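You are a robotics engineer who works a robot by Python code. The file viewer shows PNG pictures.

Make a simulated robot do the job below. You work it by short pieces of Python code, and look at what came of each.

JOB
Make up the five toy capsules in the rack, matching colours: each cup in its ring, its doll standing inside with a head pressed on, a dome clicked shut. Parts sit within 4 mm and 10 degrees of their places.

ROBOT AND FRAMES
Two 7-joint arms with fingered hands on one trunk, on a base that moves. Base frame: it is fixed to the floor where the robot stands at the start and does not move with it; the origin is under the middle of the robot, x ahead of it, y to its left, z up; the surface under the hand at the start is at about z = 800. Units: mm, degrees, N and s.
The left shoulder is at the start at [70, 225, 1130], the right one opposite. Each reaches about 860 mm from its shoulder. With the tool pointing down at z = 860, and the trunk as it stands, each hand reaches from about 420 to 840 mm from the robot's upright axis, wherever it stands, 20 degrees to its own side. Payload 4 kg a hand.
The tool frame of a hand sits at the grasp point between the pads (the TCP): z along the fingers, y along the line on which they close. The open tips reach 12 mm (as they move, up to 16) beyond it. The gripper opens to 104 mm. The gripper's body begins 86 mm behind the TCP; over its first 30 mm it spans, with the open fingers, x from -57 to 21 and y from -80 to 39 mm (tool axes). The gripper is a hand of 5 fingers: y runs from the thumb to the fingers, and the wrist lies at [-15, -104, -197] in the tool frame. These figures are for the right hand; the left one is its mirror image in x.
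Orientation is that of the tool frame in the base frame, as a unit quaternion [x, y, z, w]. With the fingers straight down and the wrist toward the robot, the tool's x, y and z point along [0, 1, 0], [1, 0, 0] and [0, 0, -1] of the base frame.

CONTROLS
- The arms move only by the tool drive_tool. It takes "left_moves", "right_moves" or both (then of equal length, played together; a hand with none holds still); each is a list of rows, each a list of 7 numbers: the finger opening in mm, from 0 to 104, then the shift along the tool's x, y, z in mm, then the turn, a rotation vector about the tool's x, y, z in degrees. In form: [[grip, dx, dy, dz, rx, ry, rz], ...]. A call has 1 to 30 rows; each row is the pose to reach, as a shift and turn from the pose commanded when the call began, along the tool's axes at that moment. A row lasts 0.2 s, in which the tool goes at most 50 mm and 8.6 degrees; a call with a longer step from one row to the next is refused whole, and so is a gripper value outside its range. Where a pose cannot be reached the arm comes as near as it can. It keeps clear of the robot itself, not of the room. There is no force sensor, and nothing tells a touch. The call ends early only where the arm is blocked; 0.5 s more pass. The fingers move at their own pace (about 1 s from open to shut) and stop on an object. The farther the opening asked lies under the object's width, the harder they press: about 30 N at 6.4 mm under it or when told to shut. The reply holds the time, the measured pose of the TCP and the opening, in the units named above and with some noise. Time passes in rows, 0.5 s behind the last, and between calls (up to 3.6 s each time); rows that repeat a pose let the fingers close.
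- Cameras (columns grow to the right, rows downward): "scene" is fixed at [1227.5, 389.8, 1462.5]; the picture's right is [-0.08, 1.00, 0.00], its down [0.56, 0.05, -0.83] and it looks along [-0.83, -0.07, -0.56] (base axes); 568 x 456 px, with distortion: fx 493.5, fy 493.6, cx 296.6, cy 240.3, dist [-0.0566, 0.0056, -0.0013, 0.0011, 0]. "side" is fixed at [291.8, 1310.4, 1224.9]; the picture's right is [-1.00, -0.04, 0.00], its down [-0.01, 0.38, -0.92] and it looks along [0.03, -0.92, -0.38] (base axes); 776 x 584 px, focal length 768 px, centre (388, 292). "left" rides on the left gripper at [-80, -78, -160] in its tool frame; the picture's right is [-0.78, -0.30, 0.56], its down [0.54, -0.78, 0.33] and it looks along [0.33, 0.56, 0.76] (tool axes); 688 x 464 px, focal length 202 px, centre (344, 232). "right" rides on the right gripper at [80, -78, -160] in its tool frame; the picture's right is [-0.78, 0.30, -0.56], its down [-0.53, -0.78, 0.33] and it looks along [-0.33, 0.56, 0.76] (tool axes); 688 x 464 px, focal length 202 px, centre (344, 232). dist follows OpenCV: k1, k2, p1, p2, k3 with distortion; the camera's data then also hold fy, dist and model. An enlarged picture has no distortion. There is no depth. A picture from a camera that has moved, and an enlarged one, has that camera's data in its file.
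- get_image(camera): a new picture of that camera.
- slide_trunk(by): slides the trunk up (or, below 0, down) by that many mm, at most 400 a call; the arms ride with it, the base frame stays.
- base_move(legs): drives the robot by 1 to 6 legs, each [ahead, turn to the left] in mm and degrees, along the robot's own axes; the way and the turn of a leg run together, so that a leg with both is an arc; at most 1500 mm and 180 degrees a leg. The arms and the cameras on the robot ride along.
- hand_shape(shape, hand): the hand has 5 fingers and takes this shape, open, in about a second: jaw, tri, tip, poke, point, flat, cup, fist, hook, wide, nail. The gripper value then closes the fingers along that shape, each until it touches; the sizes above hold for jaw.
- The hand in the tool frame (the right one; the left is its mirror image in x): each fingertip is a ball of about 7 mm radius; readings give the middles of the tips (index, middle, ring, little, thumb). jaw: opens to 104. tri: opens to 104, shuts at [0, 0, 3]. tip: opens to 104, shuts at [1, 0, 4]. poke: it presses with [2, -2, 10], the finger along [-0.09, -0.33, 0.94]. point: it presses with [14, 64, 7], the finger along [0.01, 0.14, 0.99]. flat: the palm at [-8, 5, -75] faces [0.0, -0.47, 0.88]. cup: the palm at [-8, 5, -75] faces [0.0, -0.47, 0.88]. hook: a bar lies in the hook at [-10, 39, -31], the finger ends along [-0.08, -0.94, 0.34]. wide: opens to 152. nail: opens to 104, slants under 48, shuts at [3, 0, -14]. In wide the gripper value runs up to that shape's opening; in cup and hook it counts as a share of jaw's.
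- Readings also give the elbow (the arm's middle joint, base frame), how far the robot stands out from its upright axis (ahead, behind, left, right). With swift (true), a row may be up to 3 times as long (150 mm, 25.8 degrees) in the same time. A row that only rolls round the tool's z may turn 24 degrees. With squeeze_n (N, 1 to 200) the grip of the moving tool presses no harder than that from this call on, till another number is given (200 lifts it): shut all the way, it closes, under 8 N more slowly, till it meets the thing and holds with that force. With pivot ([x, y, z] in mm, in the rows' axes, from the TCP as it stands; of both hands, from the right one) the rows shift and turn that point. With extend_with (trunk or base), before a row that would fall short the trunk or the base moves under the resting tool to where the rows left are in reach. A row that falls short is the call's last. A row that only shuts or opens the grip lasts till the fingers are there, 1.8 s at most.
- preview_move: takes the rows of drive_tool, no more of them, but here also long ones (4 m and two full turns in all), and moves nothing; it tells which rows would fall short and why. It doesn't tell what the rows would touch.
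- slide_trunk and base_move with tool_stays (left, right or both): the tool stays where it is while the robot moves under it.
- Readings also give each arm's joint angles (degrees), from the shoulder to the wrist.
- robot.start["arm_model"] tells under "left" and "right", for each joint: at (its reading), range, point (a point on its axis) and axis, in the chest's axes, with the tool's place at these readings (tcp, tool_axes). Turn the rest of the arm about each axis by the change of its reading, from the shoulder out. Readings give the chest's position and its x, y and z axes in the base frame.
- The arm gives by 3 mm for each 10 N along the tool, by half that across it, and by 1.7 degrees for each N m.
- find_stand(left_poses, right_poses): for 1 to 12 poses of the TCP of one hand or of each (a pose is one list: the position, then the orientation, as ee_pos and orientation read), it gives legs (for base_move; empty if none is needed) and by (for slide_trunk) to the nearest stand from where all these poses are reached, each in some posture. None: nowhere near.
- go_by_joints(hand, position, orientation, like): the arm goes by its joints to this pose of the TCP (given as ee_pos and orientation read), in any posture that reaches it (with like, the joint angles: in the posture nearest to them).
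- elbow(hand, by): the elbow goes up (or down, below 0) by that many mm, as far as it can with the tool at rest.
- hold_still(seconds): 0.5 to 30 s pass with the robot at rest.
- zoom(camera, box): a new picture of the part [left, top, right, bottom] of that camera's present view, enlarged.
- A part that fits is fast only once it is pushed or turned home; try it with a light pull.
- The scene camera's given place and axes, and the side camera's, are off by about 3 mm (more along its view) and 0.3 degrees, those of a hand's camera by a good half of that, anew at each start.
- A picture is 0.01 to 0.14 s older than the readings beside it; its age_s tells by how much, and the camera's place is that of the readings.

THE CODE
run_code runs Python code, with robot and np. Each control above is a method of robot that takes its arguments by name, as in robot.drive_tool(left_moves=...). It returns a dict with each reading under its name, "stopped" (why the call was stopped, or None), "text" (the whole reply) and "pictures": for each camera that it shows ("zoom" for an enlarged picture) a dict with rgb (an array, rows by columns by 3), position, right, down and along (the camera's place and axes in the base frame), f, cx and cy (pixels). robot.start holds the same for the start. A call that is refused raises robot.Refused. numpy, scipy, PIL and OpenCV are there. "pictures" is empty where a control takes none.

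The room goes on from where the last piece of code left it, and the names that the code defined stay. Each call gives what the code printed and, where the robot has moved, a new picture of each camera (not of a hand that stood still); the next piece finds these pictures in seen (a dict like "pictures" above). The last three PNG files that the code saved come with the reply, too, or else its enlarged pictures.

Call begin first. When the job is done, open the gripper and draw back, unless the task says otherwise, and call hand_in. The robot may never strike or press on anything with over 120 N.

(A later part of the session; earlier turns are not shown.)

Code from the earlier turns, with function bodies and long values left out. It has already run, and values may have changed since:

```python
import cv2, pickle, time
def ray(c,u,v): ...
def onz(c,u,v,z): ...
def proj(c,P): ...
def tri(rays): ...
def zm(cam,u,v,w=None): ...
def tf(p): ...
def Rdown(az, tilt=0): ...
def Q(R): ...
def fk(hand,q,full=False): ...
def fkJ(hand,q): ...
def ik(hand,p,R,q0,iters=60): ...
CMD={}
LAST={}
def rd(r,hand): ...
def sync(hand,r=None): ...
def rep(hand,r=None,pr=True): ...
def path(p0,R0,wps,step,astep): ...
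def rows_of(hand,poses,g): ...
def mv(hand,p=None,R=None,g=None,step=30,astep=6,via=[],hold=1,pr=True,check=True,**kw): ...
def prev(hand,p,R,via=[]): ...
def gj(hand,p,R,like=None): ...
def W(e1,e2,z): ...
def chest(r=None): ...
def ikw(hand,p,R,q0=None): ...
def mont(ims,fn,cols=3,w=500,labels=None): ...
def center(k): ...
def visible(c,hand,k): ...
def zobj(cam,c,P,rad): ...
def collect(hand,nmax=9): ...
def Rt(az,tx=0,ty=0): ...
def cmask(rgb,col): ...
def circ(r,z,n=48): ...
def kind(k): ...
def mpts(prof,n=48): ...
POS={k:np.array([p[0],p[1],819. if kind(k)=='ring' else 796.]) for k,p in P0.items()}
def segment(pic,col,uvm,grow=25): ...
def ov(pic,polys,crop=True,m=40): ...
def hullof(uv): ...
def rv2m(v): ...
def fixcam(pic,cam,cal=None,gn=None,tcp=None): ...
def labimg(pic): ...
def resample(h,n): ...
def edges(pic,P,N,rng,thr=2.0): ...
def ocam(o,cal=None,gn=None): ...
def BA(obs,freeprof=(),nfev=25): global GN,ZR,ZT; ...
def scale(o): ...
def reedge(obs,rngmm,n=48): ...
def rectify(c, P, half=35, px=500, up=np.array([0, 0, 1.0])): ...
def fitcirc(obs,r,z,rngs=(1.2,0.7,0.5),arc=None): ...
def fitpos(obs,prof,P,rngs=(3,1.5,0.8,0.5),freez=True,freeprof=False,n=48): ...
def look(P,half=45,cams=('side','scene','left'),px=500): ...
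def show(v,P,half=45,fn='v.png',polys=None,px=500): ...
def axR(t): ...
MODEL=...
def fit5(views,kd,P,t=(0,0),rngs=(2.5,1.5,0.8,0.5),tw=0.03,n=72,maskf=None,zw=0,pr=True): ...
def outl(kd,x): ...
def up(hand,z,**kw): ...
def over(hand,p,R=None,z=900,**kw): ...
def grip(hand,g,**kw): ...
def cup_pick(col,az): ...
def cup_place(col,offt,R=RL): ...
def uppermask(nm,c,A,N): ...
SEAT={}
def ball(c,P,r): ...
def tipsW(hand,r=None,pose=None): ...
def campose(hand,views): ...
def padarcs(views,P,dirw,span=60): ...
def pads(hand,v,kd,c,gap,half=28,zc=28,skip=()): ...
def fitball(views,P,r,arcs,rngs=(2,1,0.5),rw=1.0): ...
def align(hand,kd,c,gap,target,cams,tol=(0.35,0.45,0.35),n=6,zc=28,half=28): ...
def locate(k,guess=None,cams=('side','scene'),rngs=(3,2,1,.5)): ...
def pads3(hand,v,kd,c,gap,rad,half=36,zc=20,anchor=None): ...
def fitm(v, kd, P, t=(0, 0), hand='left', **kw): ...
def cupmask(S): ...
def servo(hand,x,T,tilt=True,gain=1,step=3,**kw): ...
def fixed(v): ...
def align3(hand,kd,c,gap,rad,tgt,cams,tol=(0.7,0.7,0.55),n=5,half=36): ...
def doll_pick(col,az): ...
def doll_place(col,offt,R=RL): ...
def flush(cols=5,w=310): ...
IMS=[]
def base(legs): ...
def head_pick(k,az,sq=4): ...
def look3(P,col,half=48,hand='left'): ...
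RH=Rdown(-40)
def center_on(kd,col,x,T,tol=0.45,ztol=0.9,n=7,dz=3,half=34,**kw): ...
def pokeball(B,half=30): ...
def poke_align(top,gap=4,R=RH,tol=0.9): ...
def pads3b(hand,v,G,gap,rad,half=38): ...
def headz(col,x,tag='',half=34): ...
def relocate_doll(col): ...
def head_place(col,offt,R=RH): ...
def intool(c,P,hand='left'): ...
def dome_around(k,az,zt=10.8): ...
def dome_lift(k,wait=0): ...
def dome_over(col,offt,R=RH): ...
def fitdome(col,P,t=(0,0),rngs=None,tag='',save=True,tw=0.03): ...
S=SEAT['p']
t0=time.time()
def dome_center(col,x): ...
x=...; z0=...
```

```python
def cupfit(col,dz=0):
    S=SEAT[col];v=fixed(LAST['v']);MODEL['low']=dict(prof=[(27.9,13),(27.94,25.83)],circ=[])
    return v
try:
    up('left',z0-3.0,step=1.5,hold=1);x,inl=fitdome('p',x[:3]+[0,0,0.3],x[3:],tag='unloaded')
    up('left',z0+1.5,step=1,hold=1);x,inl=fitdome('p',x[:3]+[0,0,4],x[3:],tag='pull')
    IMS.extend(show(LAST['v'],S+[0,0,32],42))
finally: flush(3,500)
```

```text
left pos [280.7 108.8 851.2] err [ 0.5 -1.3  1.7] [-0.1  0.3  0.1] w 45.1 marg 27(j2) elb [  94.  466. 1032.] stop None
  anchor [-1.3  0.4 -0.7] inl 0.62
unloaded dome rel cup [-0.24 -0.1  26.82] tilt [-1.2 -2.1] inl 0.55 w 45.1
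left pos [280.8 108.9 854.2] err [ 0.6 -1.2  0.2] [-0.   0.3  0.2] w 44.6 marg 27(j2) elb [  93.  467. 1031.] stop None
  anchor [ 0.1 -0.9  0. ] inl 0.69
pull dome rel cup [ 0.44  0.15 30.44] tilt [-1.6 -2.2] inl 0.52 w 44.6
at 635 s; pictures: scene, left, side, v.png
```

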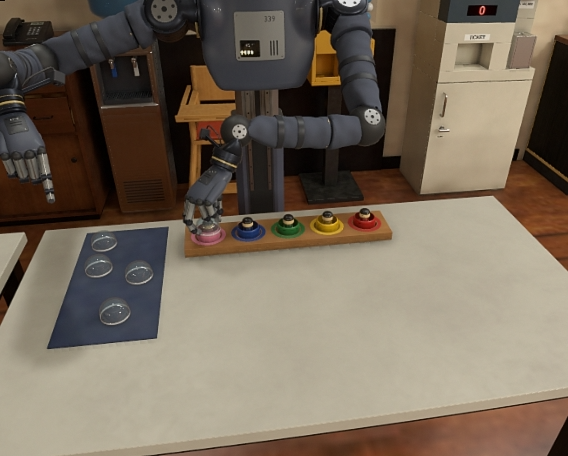

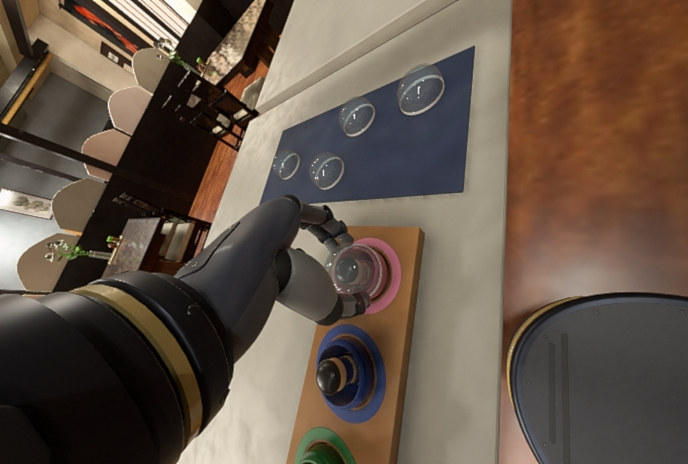

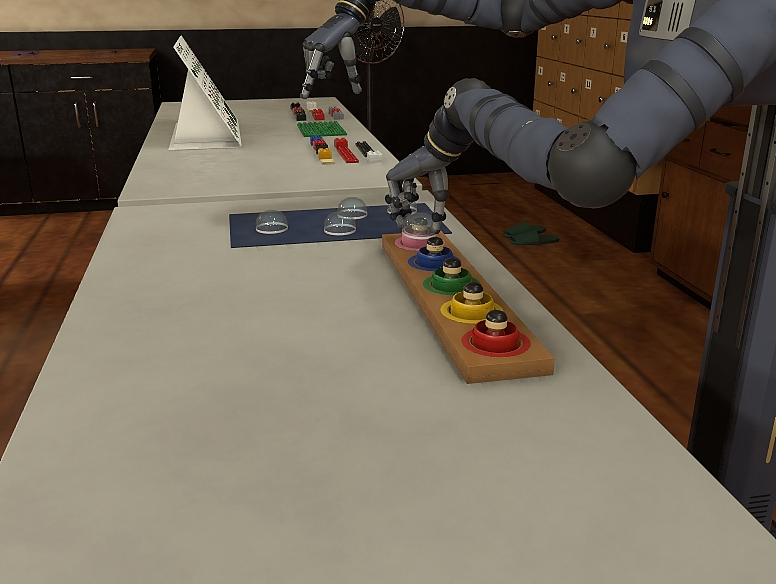

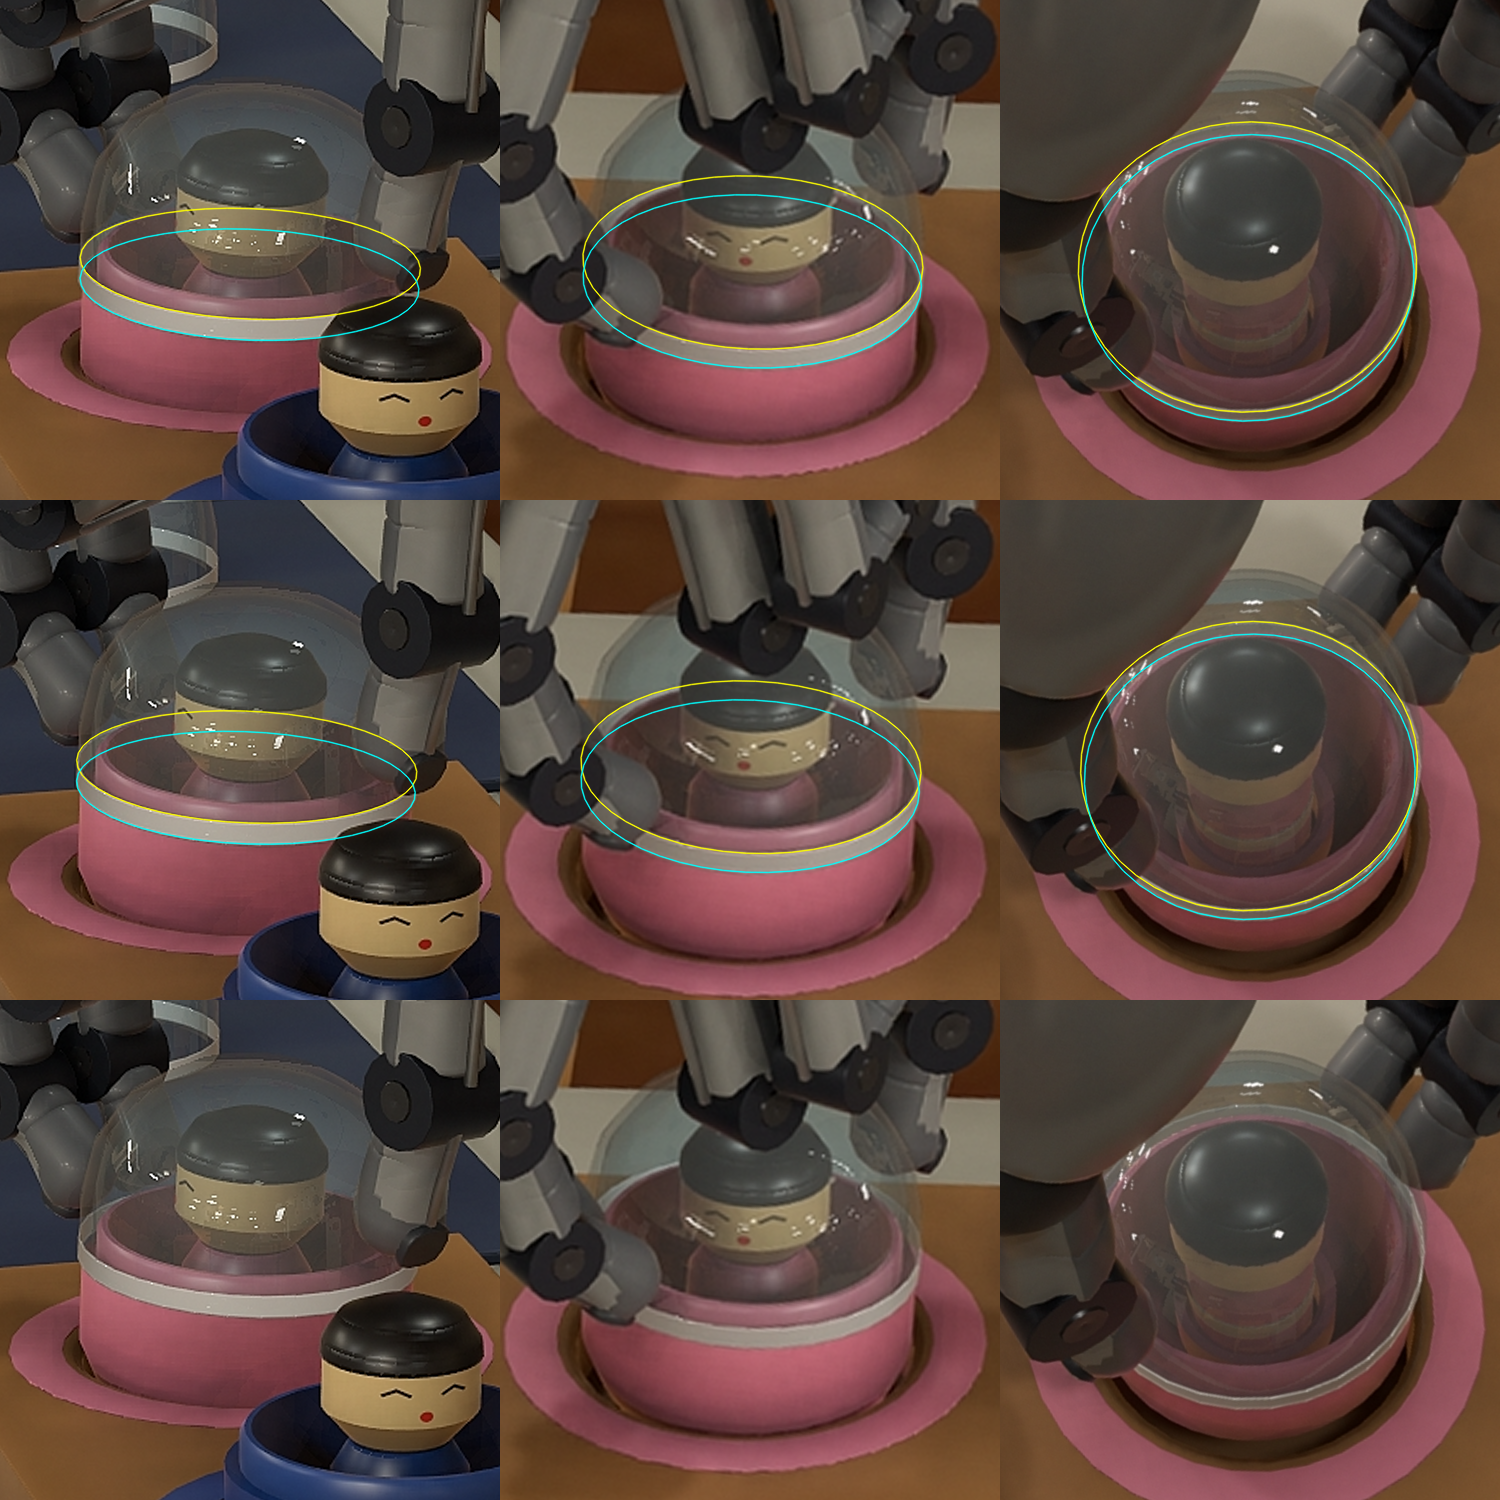

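```python
def dome_release(col,x):
    S=SEAT[col];C=np.r_[POS['ring_'+col][:2],S[2]]
    mv('left',CMD['left'][0]+np.r_[(C-x[:3])[:2]*0.6,S[2]+26.3-x[2]],step=1,hold=1)
    grip('left',0,squeeze_n=3,pr=False);grip('left',68,pr=False)
    p,Rr=CMD['left'];mv('left',p+[0,0,25],step=5,pr=False);mv('left',p+[0,0,65],RH,step=10,astep=4)
    x,inl=fitdome(col,C+[0,0,26],tag='released');IMS.extend(show(LAST['v'],S+[0,0,32],36));return x
DOM={}
try: DOM['p']=dome_release('p',x)
finally: flush(3,500)
```

```text
left pos [279.1 108.2 851.4] err [-0.7 -1.3  1.6] [-0.   0.3  0.2] w 44.5 marg 27(j2) elb [  93.  466. 1030.] stop None
left pos [278.4 108.1 917.2] err [-1.4 -1.4  2.4] [ 0.2 -0.1  0.2] w 67.8 marg 28(j2) elb [ 104.  474. 1052.] stop None
  anchor [-0.3  0.6 -0.4] inl 0.86
released dome rel cup [ 0.09 -0.28 26.35] tilt [ 0.1 -0.1] inl 0.64 w 67.8
at 641 s; pictures: scene, left, side, v.png
```

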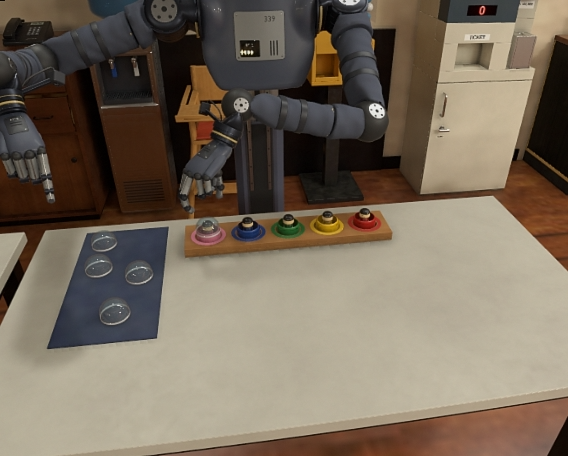

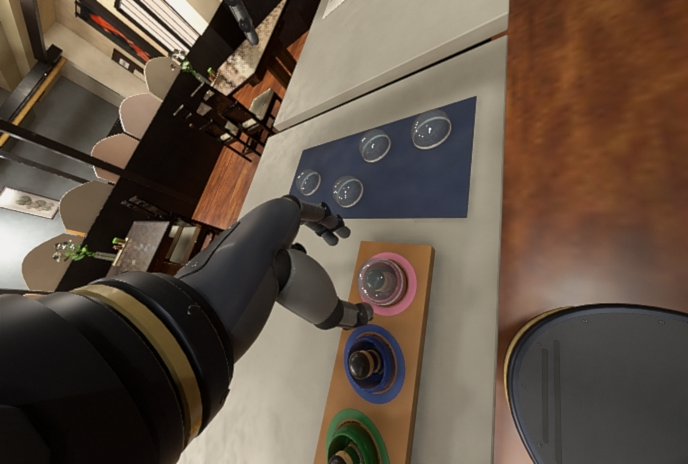

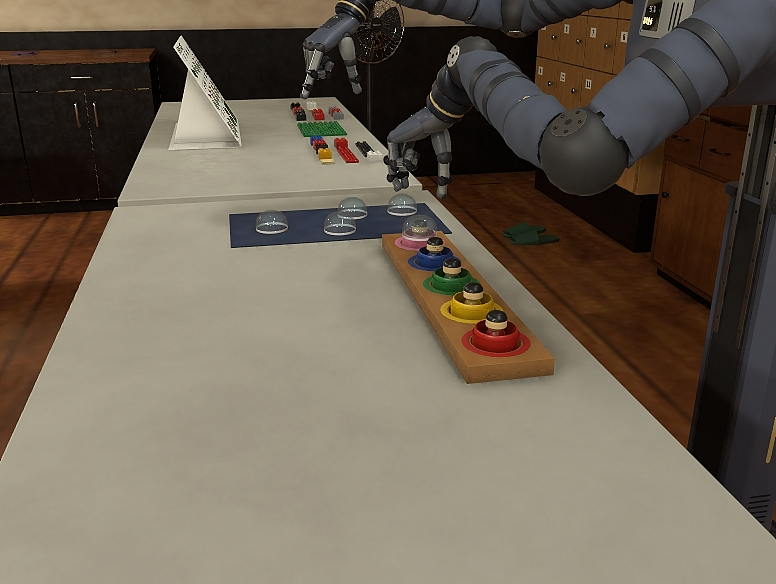

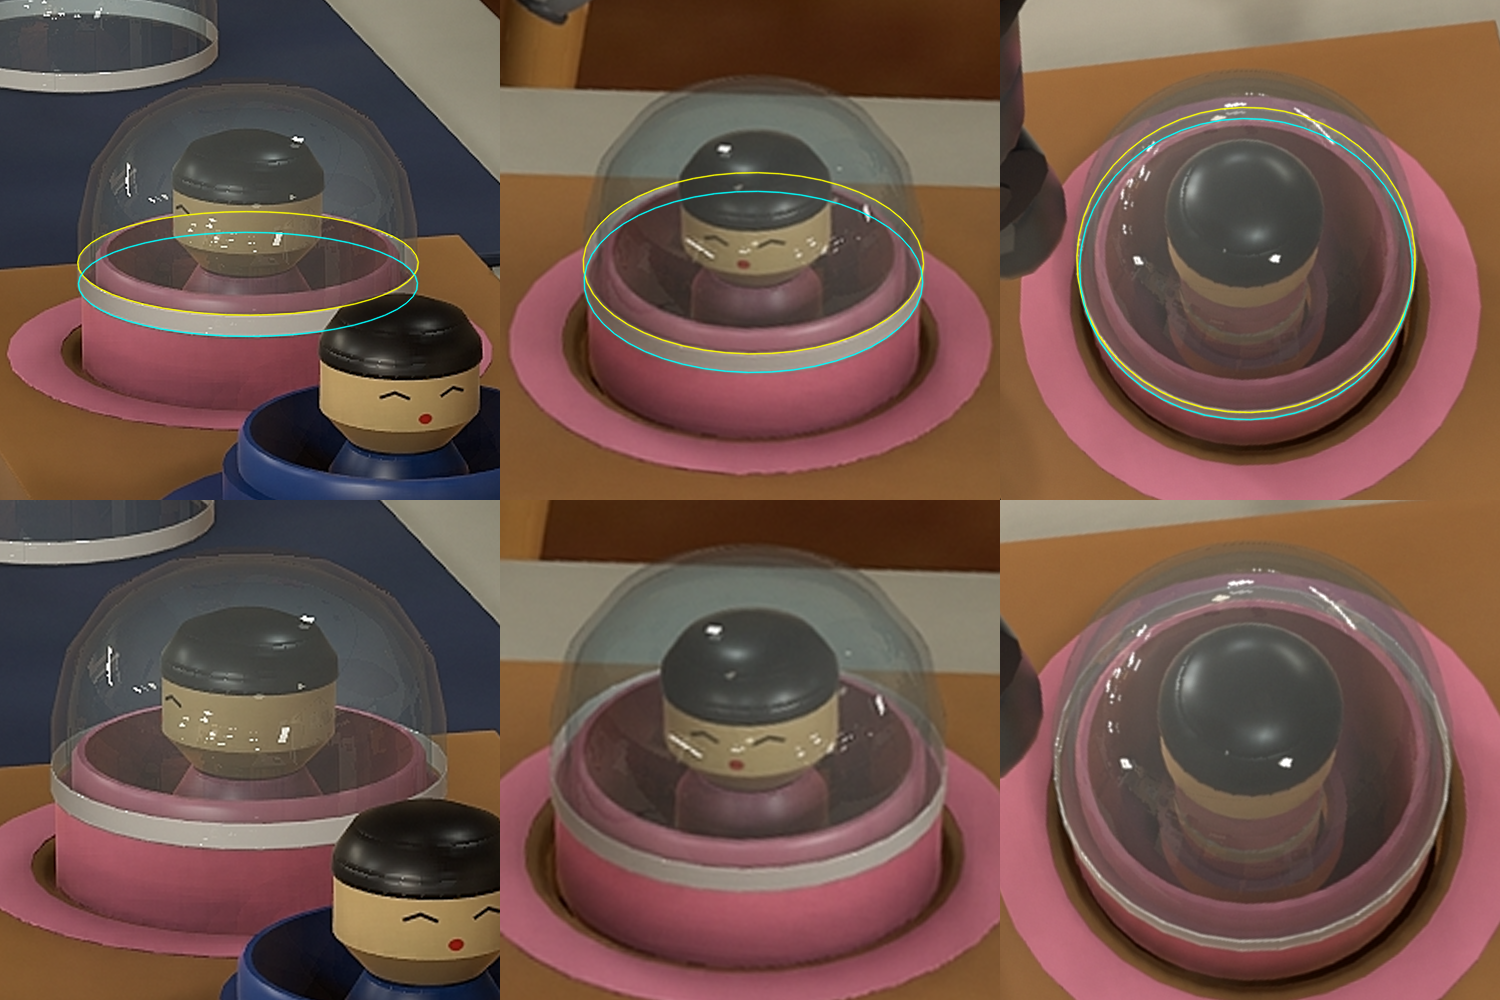

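```python
def dome_close(col,x):
    S=SEAT[col]
    mv('left',CMD['left'][0]-[0,0,max(0,x[2]-S[2]-29.3)],step=1,hold=1,pr=False);x,inl=fitdome(col,np.r_[x[:2],S[2]+29.4],x[3:],tag='lower',save=False)
    assert x[2]-S[2]<30.6 and np.abs(x[3:]).max()<3
    zh=CMD['left'][0][2]-(x[2]-S[2]-26.3)   # command height that brings the dome home without load
    r=grip('left',0,squeeze_n=18,pr=False);LAST['r']=robot.hold_still(seconds=1);x,inl=fitdome(col,x[:3]-[0,0,0.6],x[3:],tag='squeezed',save=False)
    for d in [0.5,3,6]:
        up('left',zh-d,step=1,hold=1,check=False);x,inl=fitdome(col,np.r_[x[:2],max(x[2]-1,S[2]+26.3)],x[3:],tag='push',save=d==6)
        assert np.abs(x[3:]).max()<5
    assert x[2]-S[2]<26.8
    up('left',zh+4,step=1.5,hold=1);x,inl=fitdome(col,x[:3]+[0,0,3.5],x[3:],tag='pull',save=False);IMS.extend(show(LAST['v'],S+[0,0,32],42))
    return x
def do_dome(k,col,az=-20):
    over('left',W(470,300,930),Rdown(-10),z=930)
    base([[0,-37]])
    dome_around(k,az);o_=dome_lift(k);del IMS[:3]
    up('left',920,step=15,pr=False)
    p=CMD['left'][0];mv('left',[400,60,925],Rdown(-35),step=25,pr=False)
    base([[0,37]])
    x,inl=dome_over(col,o_);assert inl>0.4 and np.abs(x[3:]).max()<7
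    x=dome_center(col,x);x=dome_close(col,x);DOM[col]=dome_release(col,x)
try: do_dome('d4','b')
finally: flush(6,260)
```

```text
left pos [384.4 403.  930.4] err [ 0.2 -1.1  0.4] [-0.   0.4 -0.1] w 67.8 marg 46(j4) elb [  42.  622. 1088.] stop None
base [-166.1, 175.7, -23.5] None [-165.5, 172.2, 1247.9]
left pos [420.4 -12.  861.5] err [-0.3 -0.4 -0.7] [0.2 0.5 0. ] w 72.0 marg 39(j6) elb [ 251.  336. 1048.] stop None
left pos [419.9 -10.5 819.2] err [-0.8  1.1 -1. ] [0.2 0.5 0.2] w 72.0 marg 41(j2) elb [ 236.  337. 1033.] stop None
d [ 0.8 -0.7  0.1] inl 0.65 e [-0.12  1.12  1.44]
d [-0.6 -1.   0.2] inl 0.64 e [ 0.87 -0.32  0.21]
left pos [421.4 -12.9 819.5] err [-0.2 -0.8  0.6] [0.2 0.5 0. ] w 51.4 marg 41(j2) elb [ 239.  331. 1032.] stop None
left pos [421.9 -12.5 824.3] err [ 0.3 -0.4 -0.6] [0.2 0.5 0. ] w 49.6 marg 41(j2) elb [ 239.  332. 1036.] stop None
  handcam tilt [-2.2 -0.2] inl 0.69
dome P [420.77 -11.95 809.82] tilt [-1.4 -0.4] inl 0.66
[  0.141   0.832 -15.078]
base [-165.8, 167.6, 14.0] None [-166.2, 170.3, 1247.9]
left pos [256.9 199.9 886.8] err [-1.5 -0.8  4.8] [-0.1  0.8  0.2] w 49.4 marg 34(j4) elb [  51.  555. 1036.] stop None
  anchor [-0.6  0.2 -0.1] inl 0.83
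 dome rel cup [ 0.32 -0.15 61.53] tilt [-1.3  0.7] inl 0.66 w 49.4
  anchor [-0.5 -0.7 -0.3] inl 0.80
37 dome rel cup [ 0.7   0.57 34.64] tilt [-0.4 -0.4] inl 0.60 w 49.5
  anchor [-0.6  0.7 -0.7] inl 0.78
34 dome rel cup [ 0.19  0.43 33.04] tilt [-0.4 -1.1] inl 0.61 w 49.7
left pos [257.6 200.3 855. ] err [0.4 0.4 1.1] [-0.4  0.5  0.2] w 47.6 marg 37(j4) elb [  44.  547. 1026.] stop None
  anchor [-0.5 -0.7 -0.7] inl 0.75
on lip dome rel cup [ 0.05  0.53 29.1 ] tilt [-1.8 -2.7] inl 0.62 w 47.6
  anchor [-0.5 -0.7 -0.6] inl 0.71
lower dome rel cup [-0.06  0.38 29.21] tilt [-1.8 -2.7] inl 0.57 w 47.6
  anchor [-0.5 -0.7 -0.4] inl 0.71
squeezed dome rel cup [-0.02 -0.47 27.84] tilt [-3.   2.4] inl 0.54 w 42.5
left pos [256.2 199.5 853.8] err [-1.  -0.4  3.3] [-0.3  0.4  0.1] w 43.6 marg 37(j4) elb [  45.  549. 1025.] stop None
  anchor [-0.2  1.   0.3] inl 0.76
push dome rel cup [-0.1   0.11 26.46] tilt [-0.9  0.9] inl 0.51 w 43.6
left pos [256.3 199.3 853.3] err [-0.9 -0.6  5.3] [-0.4  0.3  0.1] w 43.6 marg 37(j4) elb [  43.  549. 1024.] stop None
  anchor [-0.3 -0.1 -0.8] inl 0.69
push dome rel cup [-0.04  0.04 26.03] tilt [-0.5  0.3] inl 0.54 w 43.6
left pos [257.  199.4 851.9] err [-0.2 -0.5  6.9] [-0.5  0.2  0.1] w 43.7 marg 37(j4) elb [  43.  549. 1020.] stop None
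  anchor [-0.5 -0.2 -0.8] inl 0.71
push dome rel cup [-0.01  0.1  26.02] tilt [-0.4  0.2] inl 0.55 w 43.7
left pos [256.4 199.1 854.4] err [-0.8 -0.8 -0.6] [-0.2  0.6  0.1] w 43.0 marg 37(j4) elb [  42.  549. 1025.] stop None
  anchor [ 0.7  0.4 -0.1] inl 0.73
pull dome rel cup [-0.34  0.15 27.91] tilt [-3.5  2.2] inl 0.52 w 43.0
left pos [256.7 199.5 855.1] err [-1.1 -0.4  1.7] [-0.2  0.6  0.1] w 43.0 marg 37(j4) elb [  43.  551. 1025.] stop None
left pos [257.7 199.1 920.1] err [-0.1 -0.8  1.7] [-0.1  0.7  0.3] w 68.3 marg 31(j4) elb [  65.  555. 1050.] stop None
  anchor [ 0.1 -0.1 -0.1] inl 0.85
released dome rel cup [-0.07  0.44 26.29] tilt [0.3 0.3] inl 0.62 w 68.3
at 680 s; pictures: scene, right, left, side, v.png
```

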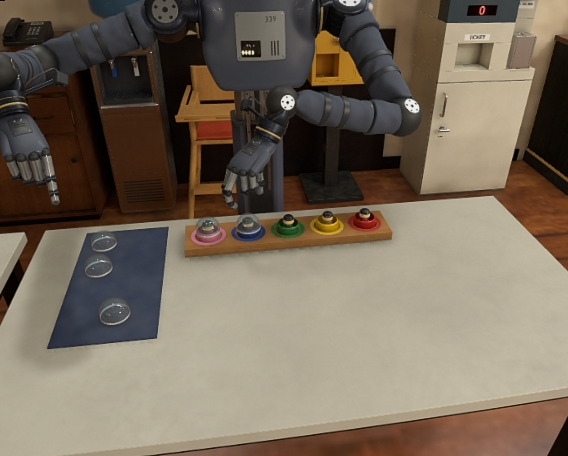

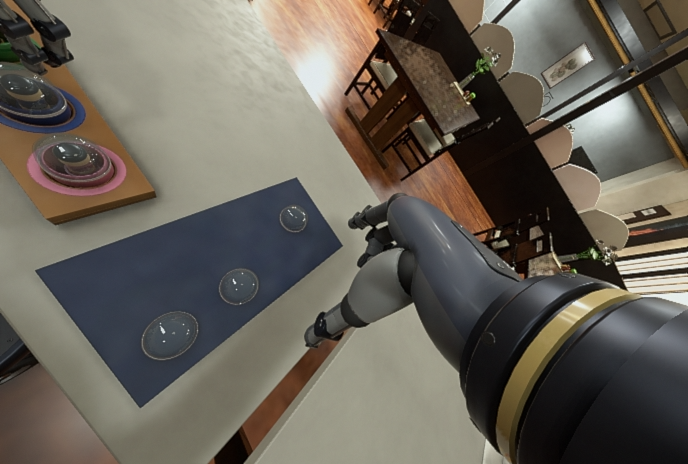

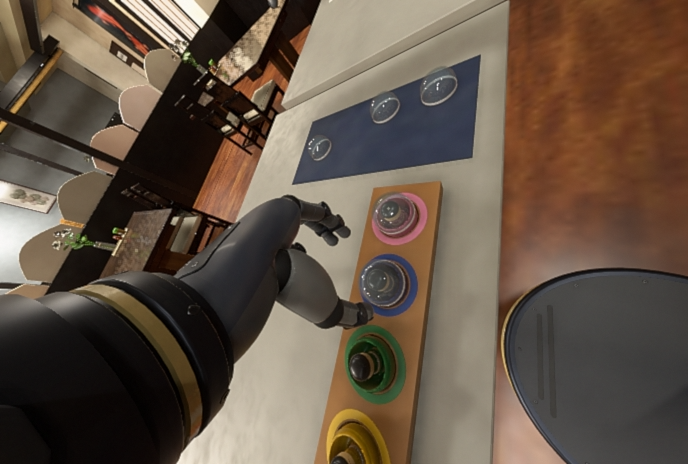

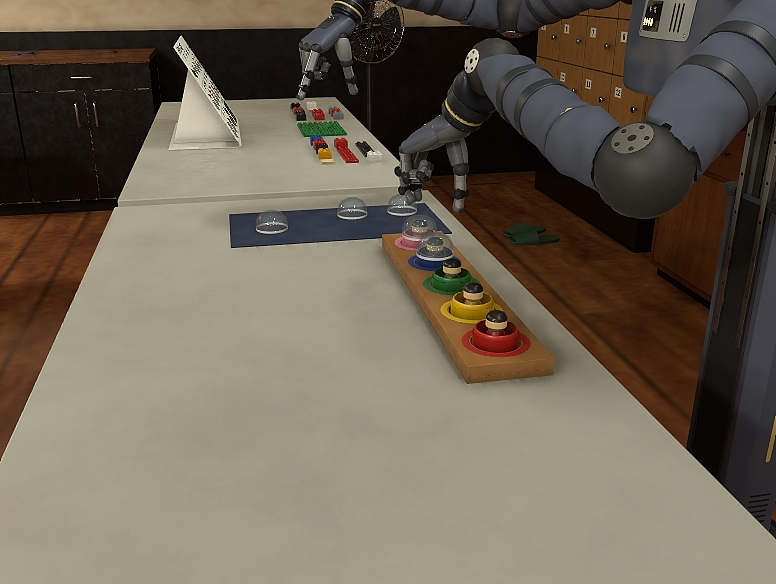

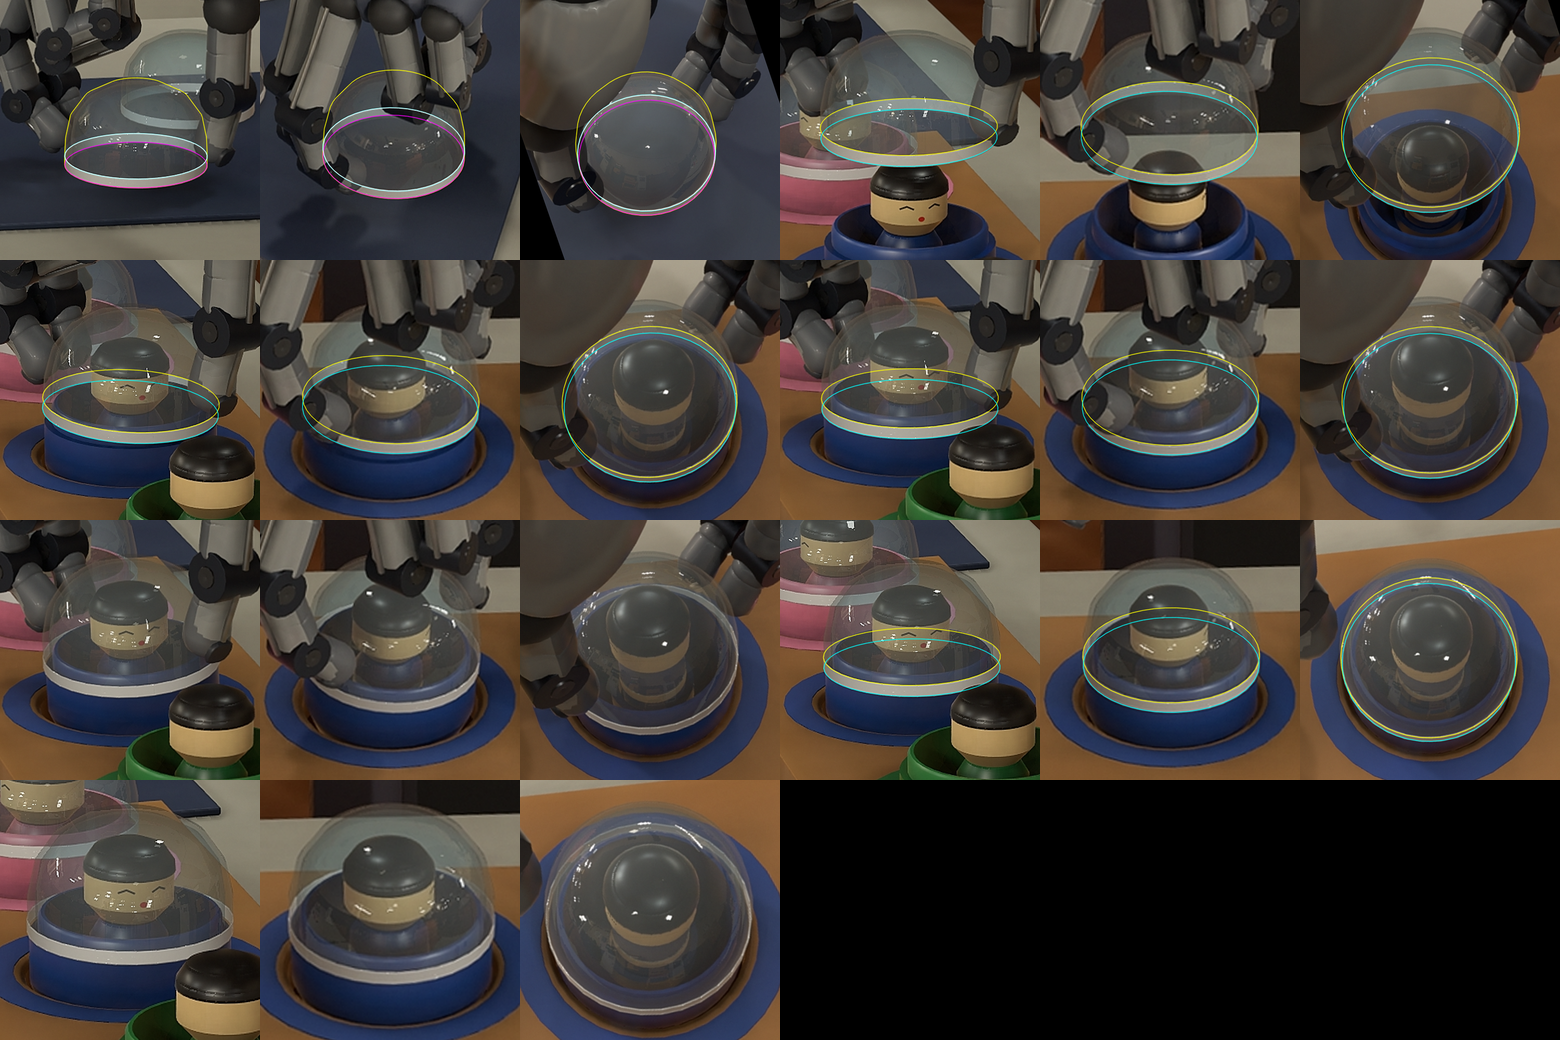

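```python
def dome_close(col,x):
    S=SEAT[col]
    mv('left',CMD['left'][0]-[0,0,max(0,x[2]-S[2]-29.3)],step=1,hold=1,pr=False);x,inl=fitdome(col,np.r_[x[:2],S[2]+29.4],x[3:],tag='lower',save=False)
    assert x[2]-S[2]<30.6 and np.abs(x[3:]).max()<3
    zh=CMD['left'][0][2]-(x[2]-S[2]-26.3)   # command height that brings the dome home without load
    r=grip('left',0,squeeze_n=18,pr=False);LAST['r']=robot.hold_still(seconds=1);x,inl=fitdome(col,x[:3]-[0,0,0.6],x[3:],tag='squeezed',save=False)
    for d in [0.5,3,6]:
        up('left',zh-d,step=1,hold=1,check=False);x,inl=fitdome(col,np.r_[x[:2],max(x[2]-1,S[2]+26.3)],x[3:],tag='push',save=d==6)
        assert np.abs(x[3:]).max()<5
    assert x[2]-S[2]<26.8
    up('left',zh+6,step=1.5,hold=1);x,inl=fitdome(col,x[:3]+[0,0,4.5],x[3:],tag='pull',save=False);IMS.extend(show(LAST['v'],S+[0,0,32],42))
    return x
IMS.clear()
try: do_dome('d1','g')
finally: flush(6,260)
```

```text
left pos [384.3 404.5 931.3] err [0.1 0.4 1.3] [-0.1  0.2 -0.1] w 68.3 marg 47(j6) elb [  40.  621. 1085.] stop None
base [-170.0, 170.3, -23.6] None [-166.0, 172.7, 1250.8]
left pos [ 309.9 -139.4  861.1] err [-0.7 -2.1 -1. ] [0.2 0.3 0.2] w 72.0 marg 22(j2) elb [ 212.  222. 1048.] stop None
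left pos [ 311.5 -138.5  818.8] err [ 0.9 -1.2 -1.3] [0.2 0.3 0.2] w 72.0 marg 21(j2) elb [ 215.  222. 1050.] stop None
d [-0.2  0.1  1.9] inl 0.64 e [0.81 0.64 0.68]
d [-0.8 -0.1  0.3] inl 0.64 e [-0.09 -0.15  0.25]
left pos [ 310.8 -136.8  819. ] err [-0.5 -0.  -0.5] [0.2 0.3 0.2] w 51.2 marg 21(j2) elb [ 212.  219. 1050.] stop None
left pos [ 311.  -137.3  825. ] err [-0.3 -0.5 -0.5] [0.2 0.3 0.2] w 50.0 marg 22(j2) elb [ 220.  222. 1052.] stop None
  handcam tilt [-0.1 -1.1] inl 0.60
dome P [ 310.81 -136.8   810.06] tilt [-0.2 -0.9] inl 0.73
[  0.2     0.497 -15.447]
base [-165.1, 171.5, 13.9] None [-165.6, 170.6, 1249.6]
left pos [235.5 294.  882.1] err [-1.3 -0.2 -0.4] [0.3 0.2 0.2] w 48.9 marg 25(j4) elb [   9.  640. 1079.] stop None
  anchor [-1.6  0.   0.1] inl 0.84
 dome rel cup [-0.22  0.82 58.67] tilt [-0.4  0.4] inl 0.64 w 48.9
  anchor [ 0.3 -1.1  0.1] inl 0.84
37 dome rel cup [ 0.53 -0.28 37.69] tilt [-0.2  0.6] inl 0.46 w 48.6
  anchor [ 0.2 -0.5 -0.5] inl 0.76
34 dome rel cup [-0.14 -0.68 33.26] tilt [-0.8 -0.4] inl 0.63 w 48.5
left pos [236.  292.9 854.3] err [-0.5 -0.9  0.1] [-0.1  0.1 -0.4] w 48.5 marg 28(j4) elb [  -0.  635. 1068.] stop None
  anchor [0.8 0.1 0.5] inl 0.22
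on lip dome rel cup [ 0.9  -0.38 30.61] tilt [-0.6  0.1] inl 0.51 w 48.5
  anchor [-0.4  0.1 -1.3] inl 0.66
lower dome rel cup [ 0.56  0.04 29.25] tilt [-1.7  0.8] inl 0.57 w 48.5
  anchor [-0.5  0.1 -1.2] inl 0.68
squeezed dome rel cup [ 0.42  0.11 28.33] tilt [-2.7 -0.3] inl 0.54 w 44.2
left pos [236.2 294.  851.8] err [-0.3  0.2  2.3] [ 0.1  0.2 -0.5] w 44.2 marg 29(j4) elb [   2.  638. 1064.] stop None
  anchor [-0.1 -0.6 -0.4] inl 0.68
push dome rel cup [ 0.15 -0.18 26.59] tilt [-1.5 -1.2] inl 0.54 w 44.2
left pos [236.4 294.3 851.3] err [-0.1  0.5  4.3] [-0.   0.2 -0.5] w 44.2 marg 29(j4) elb [   2.  638. 1064.] stop None
  anchor [-2.1 -0.  -0.9] inl 0.67
push dome rel cup [ 0.14 -0.03 26.51] tilt [-1.5 -1.4] inl 0.57 w 44.2
left pos [236.4 292.3 850.9] err [-0.1 -1.5  6.9] [ 0.1  0.2 -0.5] w 44.6 marg 29(j4) elb [   4.  634. 1064.] stop None
  anchor [ 0.5 -1.3 -0.3] inl 0.74
push dome rel cup [ 0.21  0.1  26.46] tilt [-1.7 -1.6] inl 0.55 w 44.6
left pos [236.1 294.4 856.3] err [-0.4  0.6  0.3] [-0.2  0.2 -0.2] w 44.1 marg 28(j4) elb [  -1.  638. 1068.] stop None
  anchor [ 0.4 -0.1 -0.1] inl 0.68
pull dome rel cup [-0.33  0.   30.83] tilt [-2.2 -0.8] inl 0.55 w 44.1
left pos [236.4 293.1 852.4] err [-0.1 -0.3  1. ] [-0.3  0.2 -0.2] w 44.1 marg 29(j4) elb [  -1.  634. 1066.] stop None
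left pos [237.2 293.1 916.5] err [ 0.7 -0.3  0.1] [ 0.3  0.2 -0.5] w 69.8 marg 22(j4) elb [  13.  645. 1094.] stop None
  anchor [-0.1  0.7  0.3] inl 0.85
released dome rel cup [-0.25 -0.31 26.29] tilt [-0.1 -0. ] inl 0.62 w 69.8
at 719 s; pictures: scene, left, side, v.png
```

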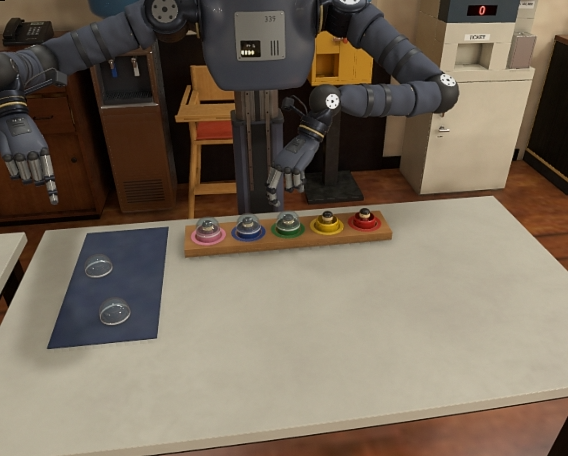

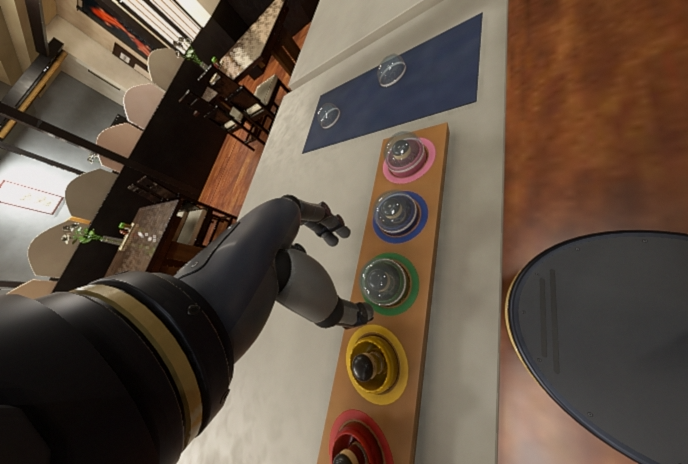

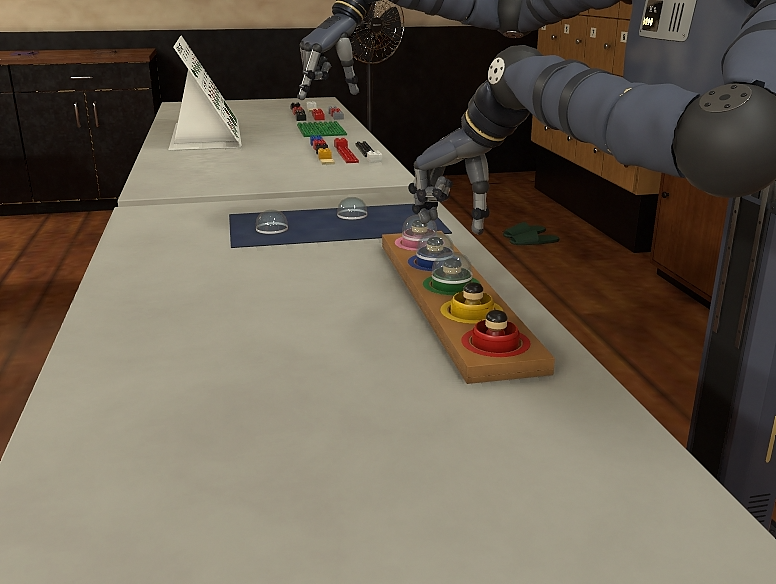

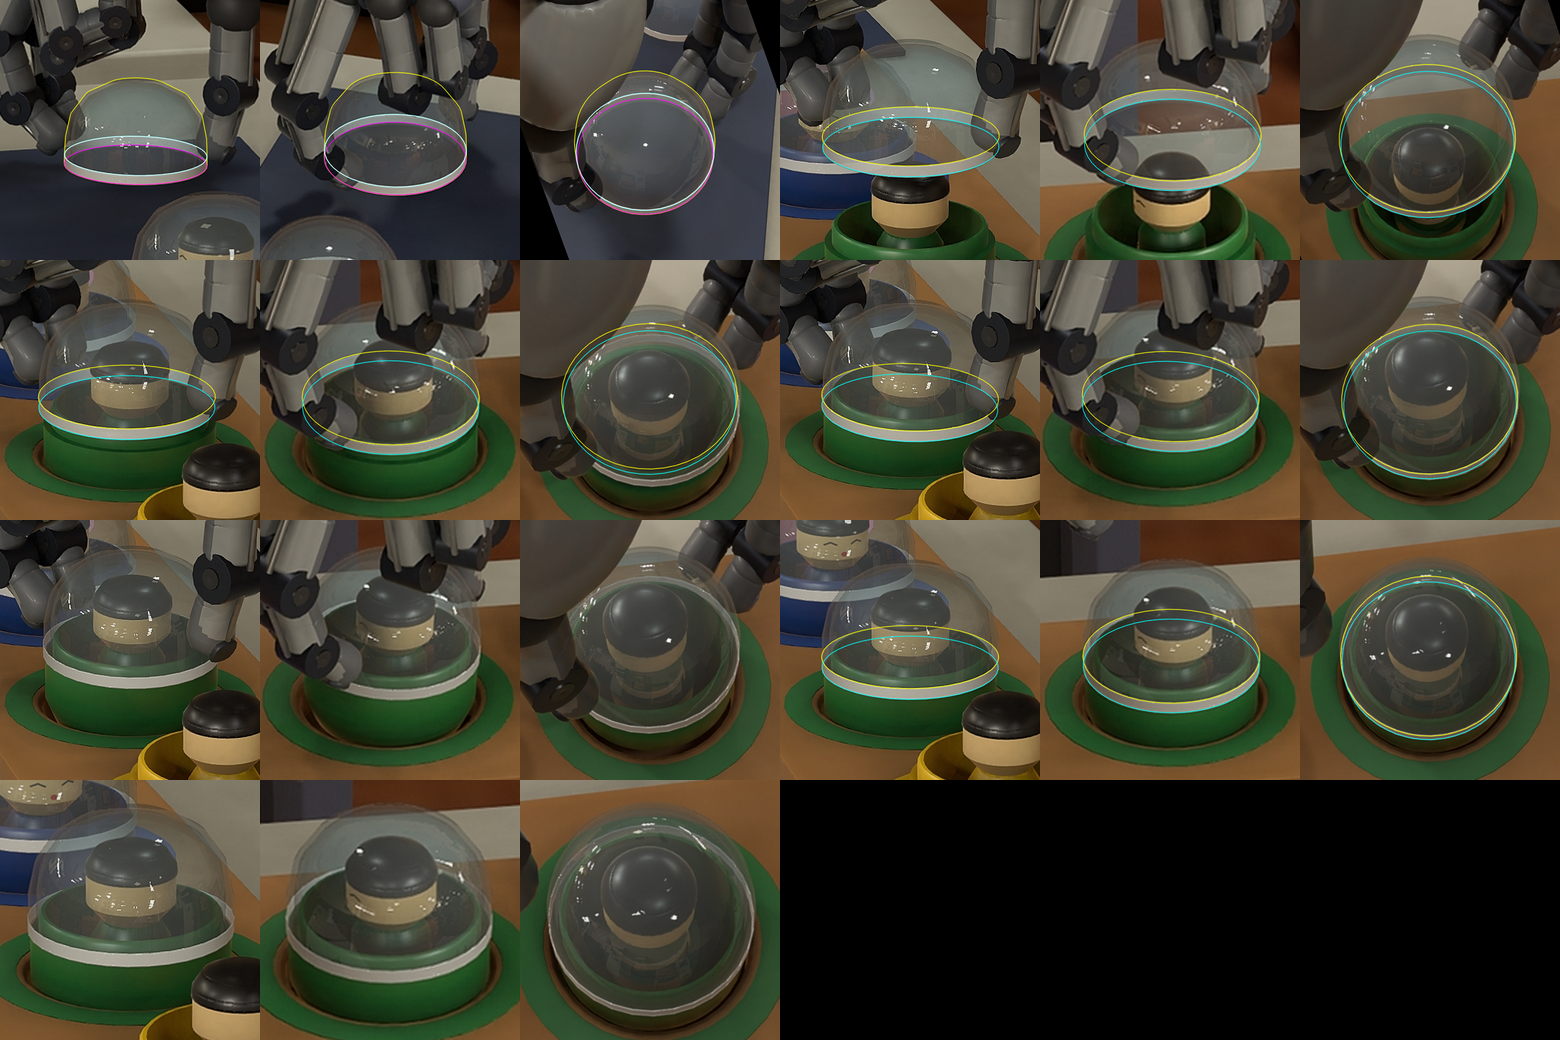

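```python
try: do_dome('d3','y')
finally: flush(6,260)
```

```text
left pos [385.2 404.4 929.2] err [ 1.   0.3 -0.8] [-0.   0.4 -0.1] w 69.8 marg 47(j4) elb [  45.  634. 1111.] stop None
base [-166.9, 171.6, -23.1] None [-166.3, 171.2, 1249.7]
left pos [ 407.1 -110.1  861.7] err [ 1.3 -0.6 -0.7] [ 0.2  0.5 -0.2] w 73.7 marg 26(j2) elb [ 249.  243. 1076.] stop None
left pos [ 406.  -109.6  819.8] err [ 0.2 -0.1 -0.6] [ 0.2  0.5 -0.2] w 73.7 marg 25(j2) elb [ 231.  237. 1063.] stop None
d [-0.4 -1.9  0.9] inl 0.66 e [-1.81 -0.02  0.89]
d [-0.8 -1.7 -0.4] inl 0.63 e [-0.06  0.34 -0.12]
left pos [ 405.1 -109.9  819.2] err [-0.2  1.2 -0.4] [ 0.2  0.5 -0.2] w 49.9 marg 25(j2) elb [ 234.  237. 1064.] stop None
left pos [ 405.8 -110.8  824.9] err [ 0.5  0.3 -0.7] [ 0.2  0.5 -0.2] w 49.4 marg 25(j2) elb [ 235.  238. 1065.] stop None
  handcam tilt [-2.7  2. ] inl 0.60
dome P [ 405.96 -110.2   810.18] tilt [-1.7  2. ] inl 0.35
[ -1.057  -0.344 -15.429]
base [-166.2, 173.1, 13.8] None [-166.0, 172.7, 1250.0]
left pos [211.9 386.8 884.7] err [-0.5  0.8  2.3] [-0.   0.4 -0.1] w 49.0 marg 22(j4) elb [ -62.  693. 1114.] stop None
  anchor [ 0.8 -0.  -0.3] inl 0.86
 dome rel cup [-2.73  0.65 61.18] tilt [-1.5 -0.5] inl 0.64 w 49.0
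  anchor [ 0.7 -0.4 -0.1] inl 0.88
37 dome rel cup [ 0.26  0.36 37.3 ] tilt [-0.1 -0.3] inl 0.58 w 49.0
  anchor [ 1.1 -0.1 -0.5] inl 0.77
34 dome rel cup [-0.44 -0.84 34.24] tilt [-0.1 -0.4] inl 0.60 w 49.0
  anchor [-0.2 -0.3 -0.8] inl 0.77
34 dome rel cup [-0.46  0.25 33.03] tilt [-0.  -0.4] inl 0.55 w 49.0
left pos [215.3 385.7 854. ] err [-0.3  0.4  2. ] [0.1 0.2 0.1] w 49.0 marg 26(j4) elb [ -57.  687. 1100.] stop None
  anchor [-0.6  0.3 -1.1] inl 0.77
on lip dome rel cup [ 0.44  0.03 31.02] tilt [-0.2 -0.5] inl 0.58 w 49.0
  anchor [ 0.5 -1.7 -0.2] inl 0.72
lower dome rel cup [ 0.66  0.13 29.27] tilt [-0.2 -0.3] inl 0.63 w 49.0
  anchor [ 0.5 -1.7 -0.1] inl 0.80
squeezed dome rel cup [-0.24 -0.17 26.38] tilt [-0.8  0. ] inl 0.56 w 41.1
left pos [215.9 385.3 852. ] err [ 0.3 -0.   5.2] [ 0.2 -0.1  0.1] w 41.6 marg 26(j4) elb [ -56.  684. 1099.] stop None
  anchor [-0.1  0.4 -0.3] inl 0.80
push dome rel cup [ 0.16 -0.14 26.19] tilt [-0.3 -0.2] inl 0.53 w 41.6
left pos [216.5 384.2 849.9] err [ 0.9 -1.1  5.6] [ 0.2  0.3 -0. ] w 42.0 marg 26(j4) elb [ -56.  687. 1102.] stop None
  anchor [-0.9 -0.1 -1. ] inl 0.78
push dome rel cup [ 0.28 -0.3  26.12] tilt [-0.2 -0.2] inl 0.55 w 42.0
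left pos [216.9 384.  849.4] err [ 1.3 -1.3  8.1] [-0.1  0.  -0.1] w 42.0 marg 26(j4) elb [ -56.  687. 1102.] stop None
  anchor [-0.4 -1.8 -0.9] inl 0.73
push dome rel cup [ 0.61 -0.38 25.95] tilt [-0.3 -0.2] inl 0.56 w 42.0
left pos [215.5 385.9 854.7] err [-0.1  0.6  1.4] [-0.   0.4  0.1] w 41.5 marg 26(j4) elb [ -56.  688. 1101.] stop None
  anchor [ 0.3  0.6 -0.4] inl 0.81
pull dome rel cup [-0.66  0.54 28.88] tilt [-0.3  0.5] inl 0.56 w 41.5
left pos [215.8 384.9 852.4] err [-0.5  0.2  1.7] [-0.   0.4  0.1] w 41.5 marg 26(j4) elb [ -58.  686. 1100.] stop None
left pos [216.  385.2 917.5] err [-0.3  0.5  1.8] [ 0.2  0.4 -0. ] w 67.7 marg 19(j4) elb [ -56.  699. 1124.] stop None
  anchor [-0.3 -0.1 -0.1] inl 0.85
released dome rel cup [ 0.18  0.04 26.34] tilt [-0.1 -0. ] inl 0.67 w 67.7
at 757 s; pictures: scene, left, side, v.png
```

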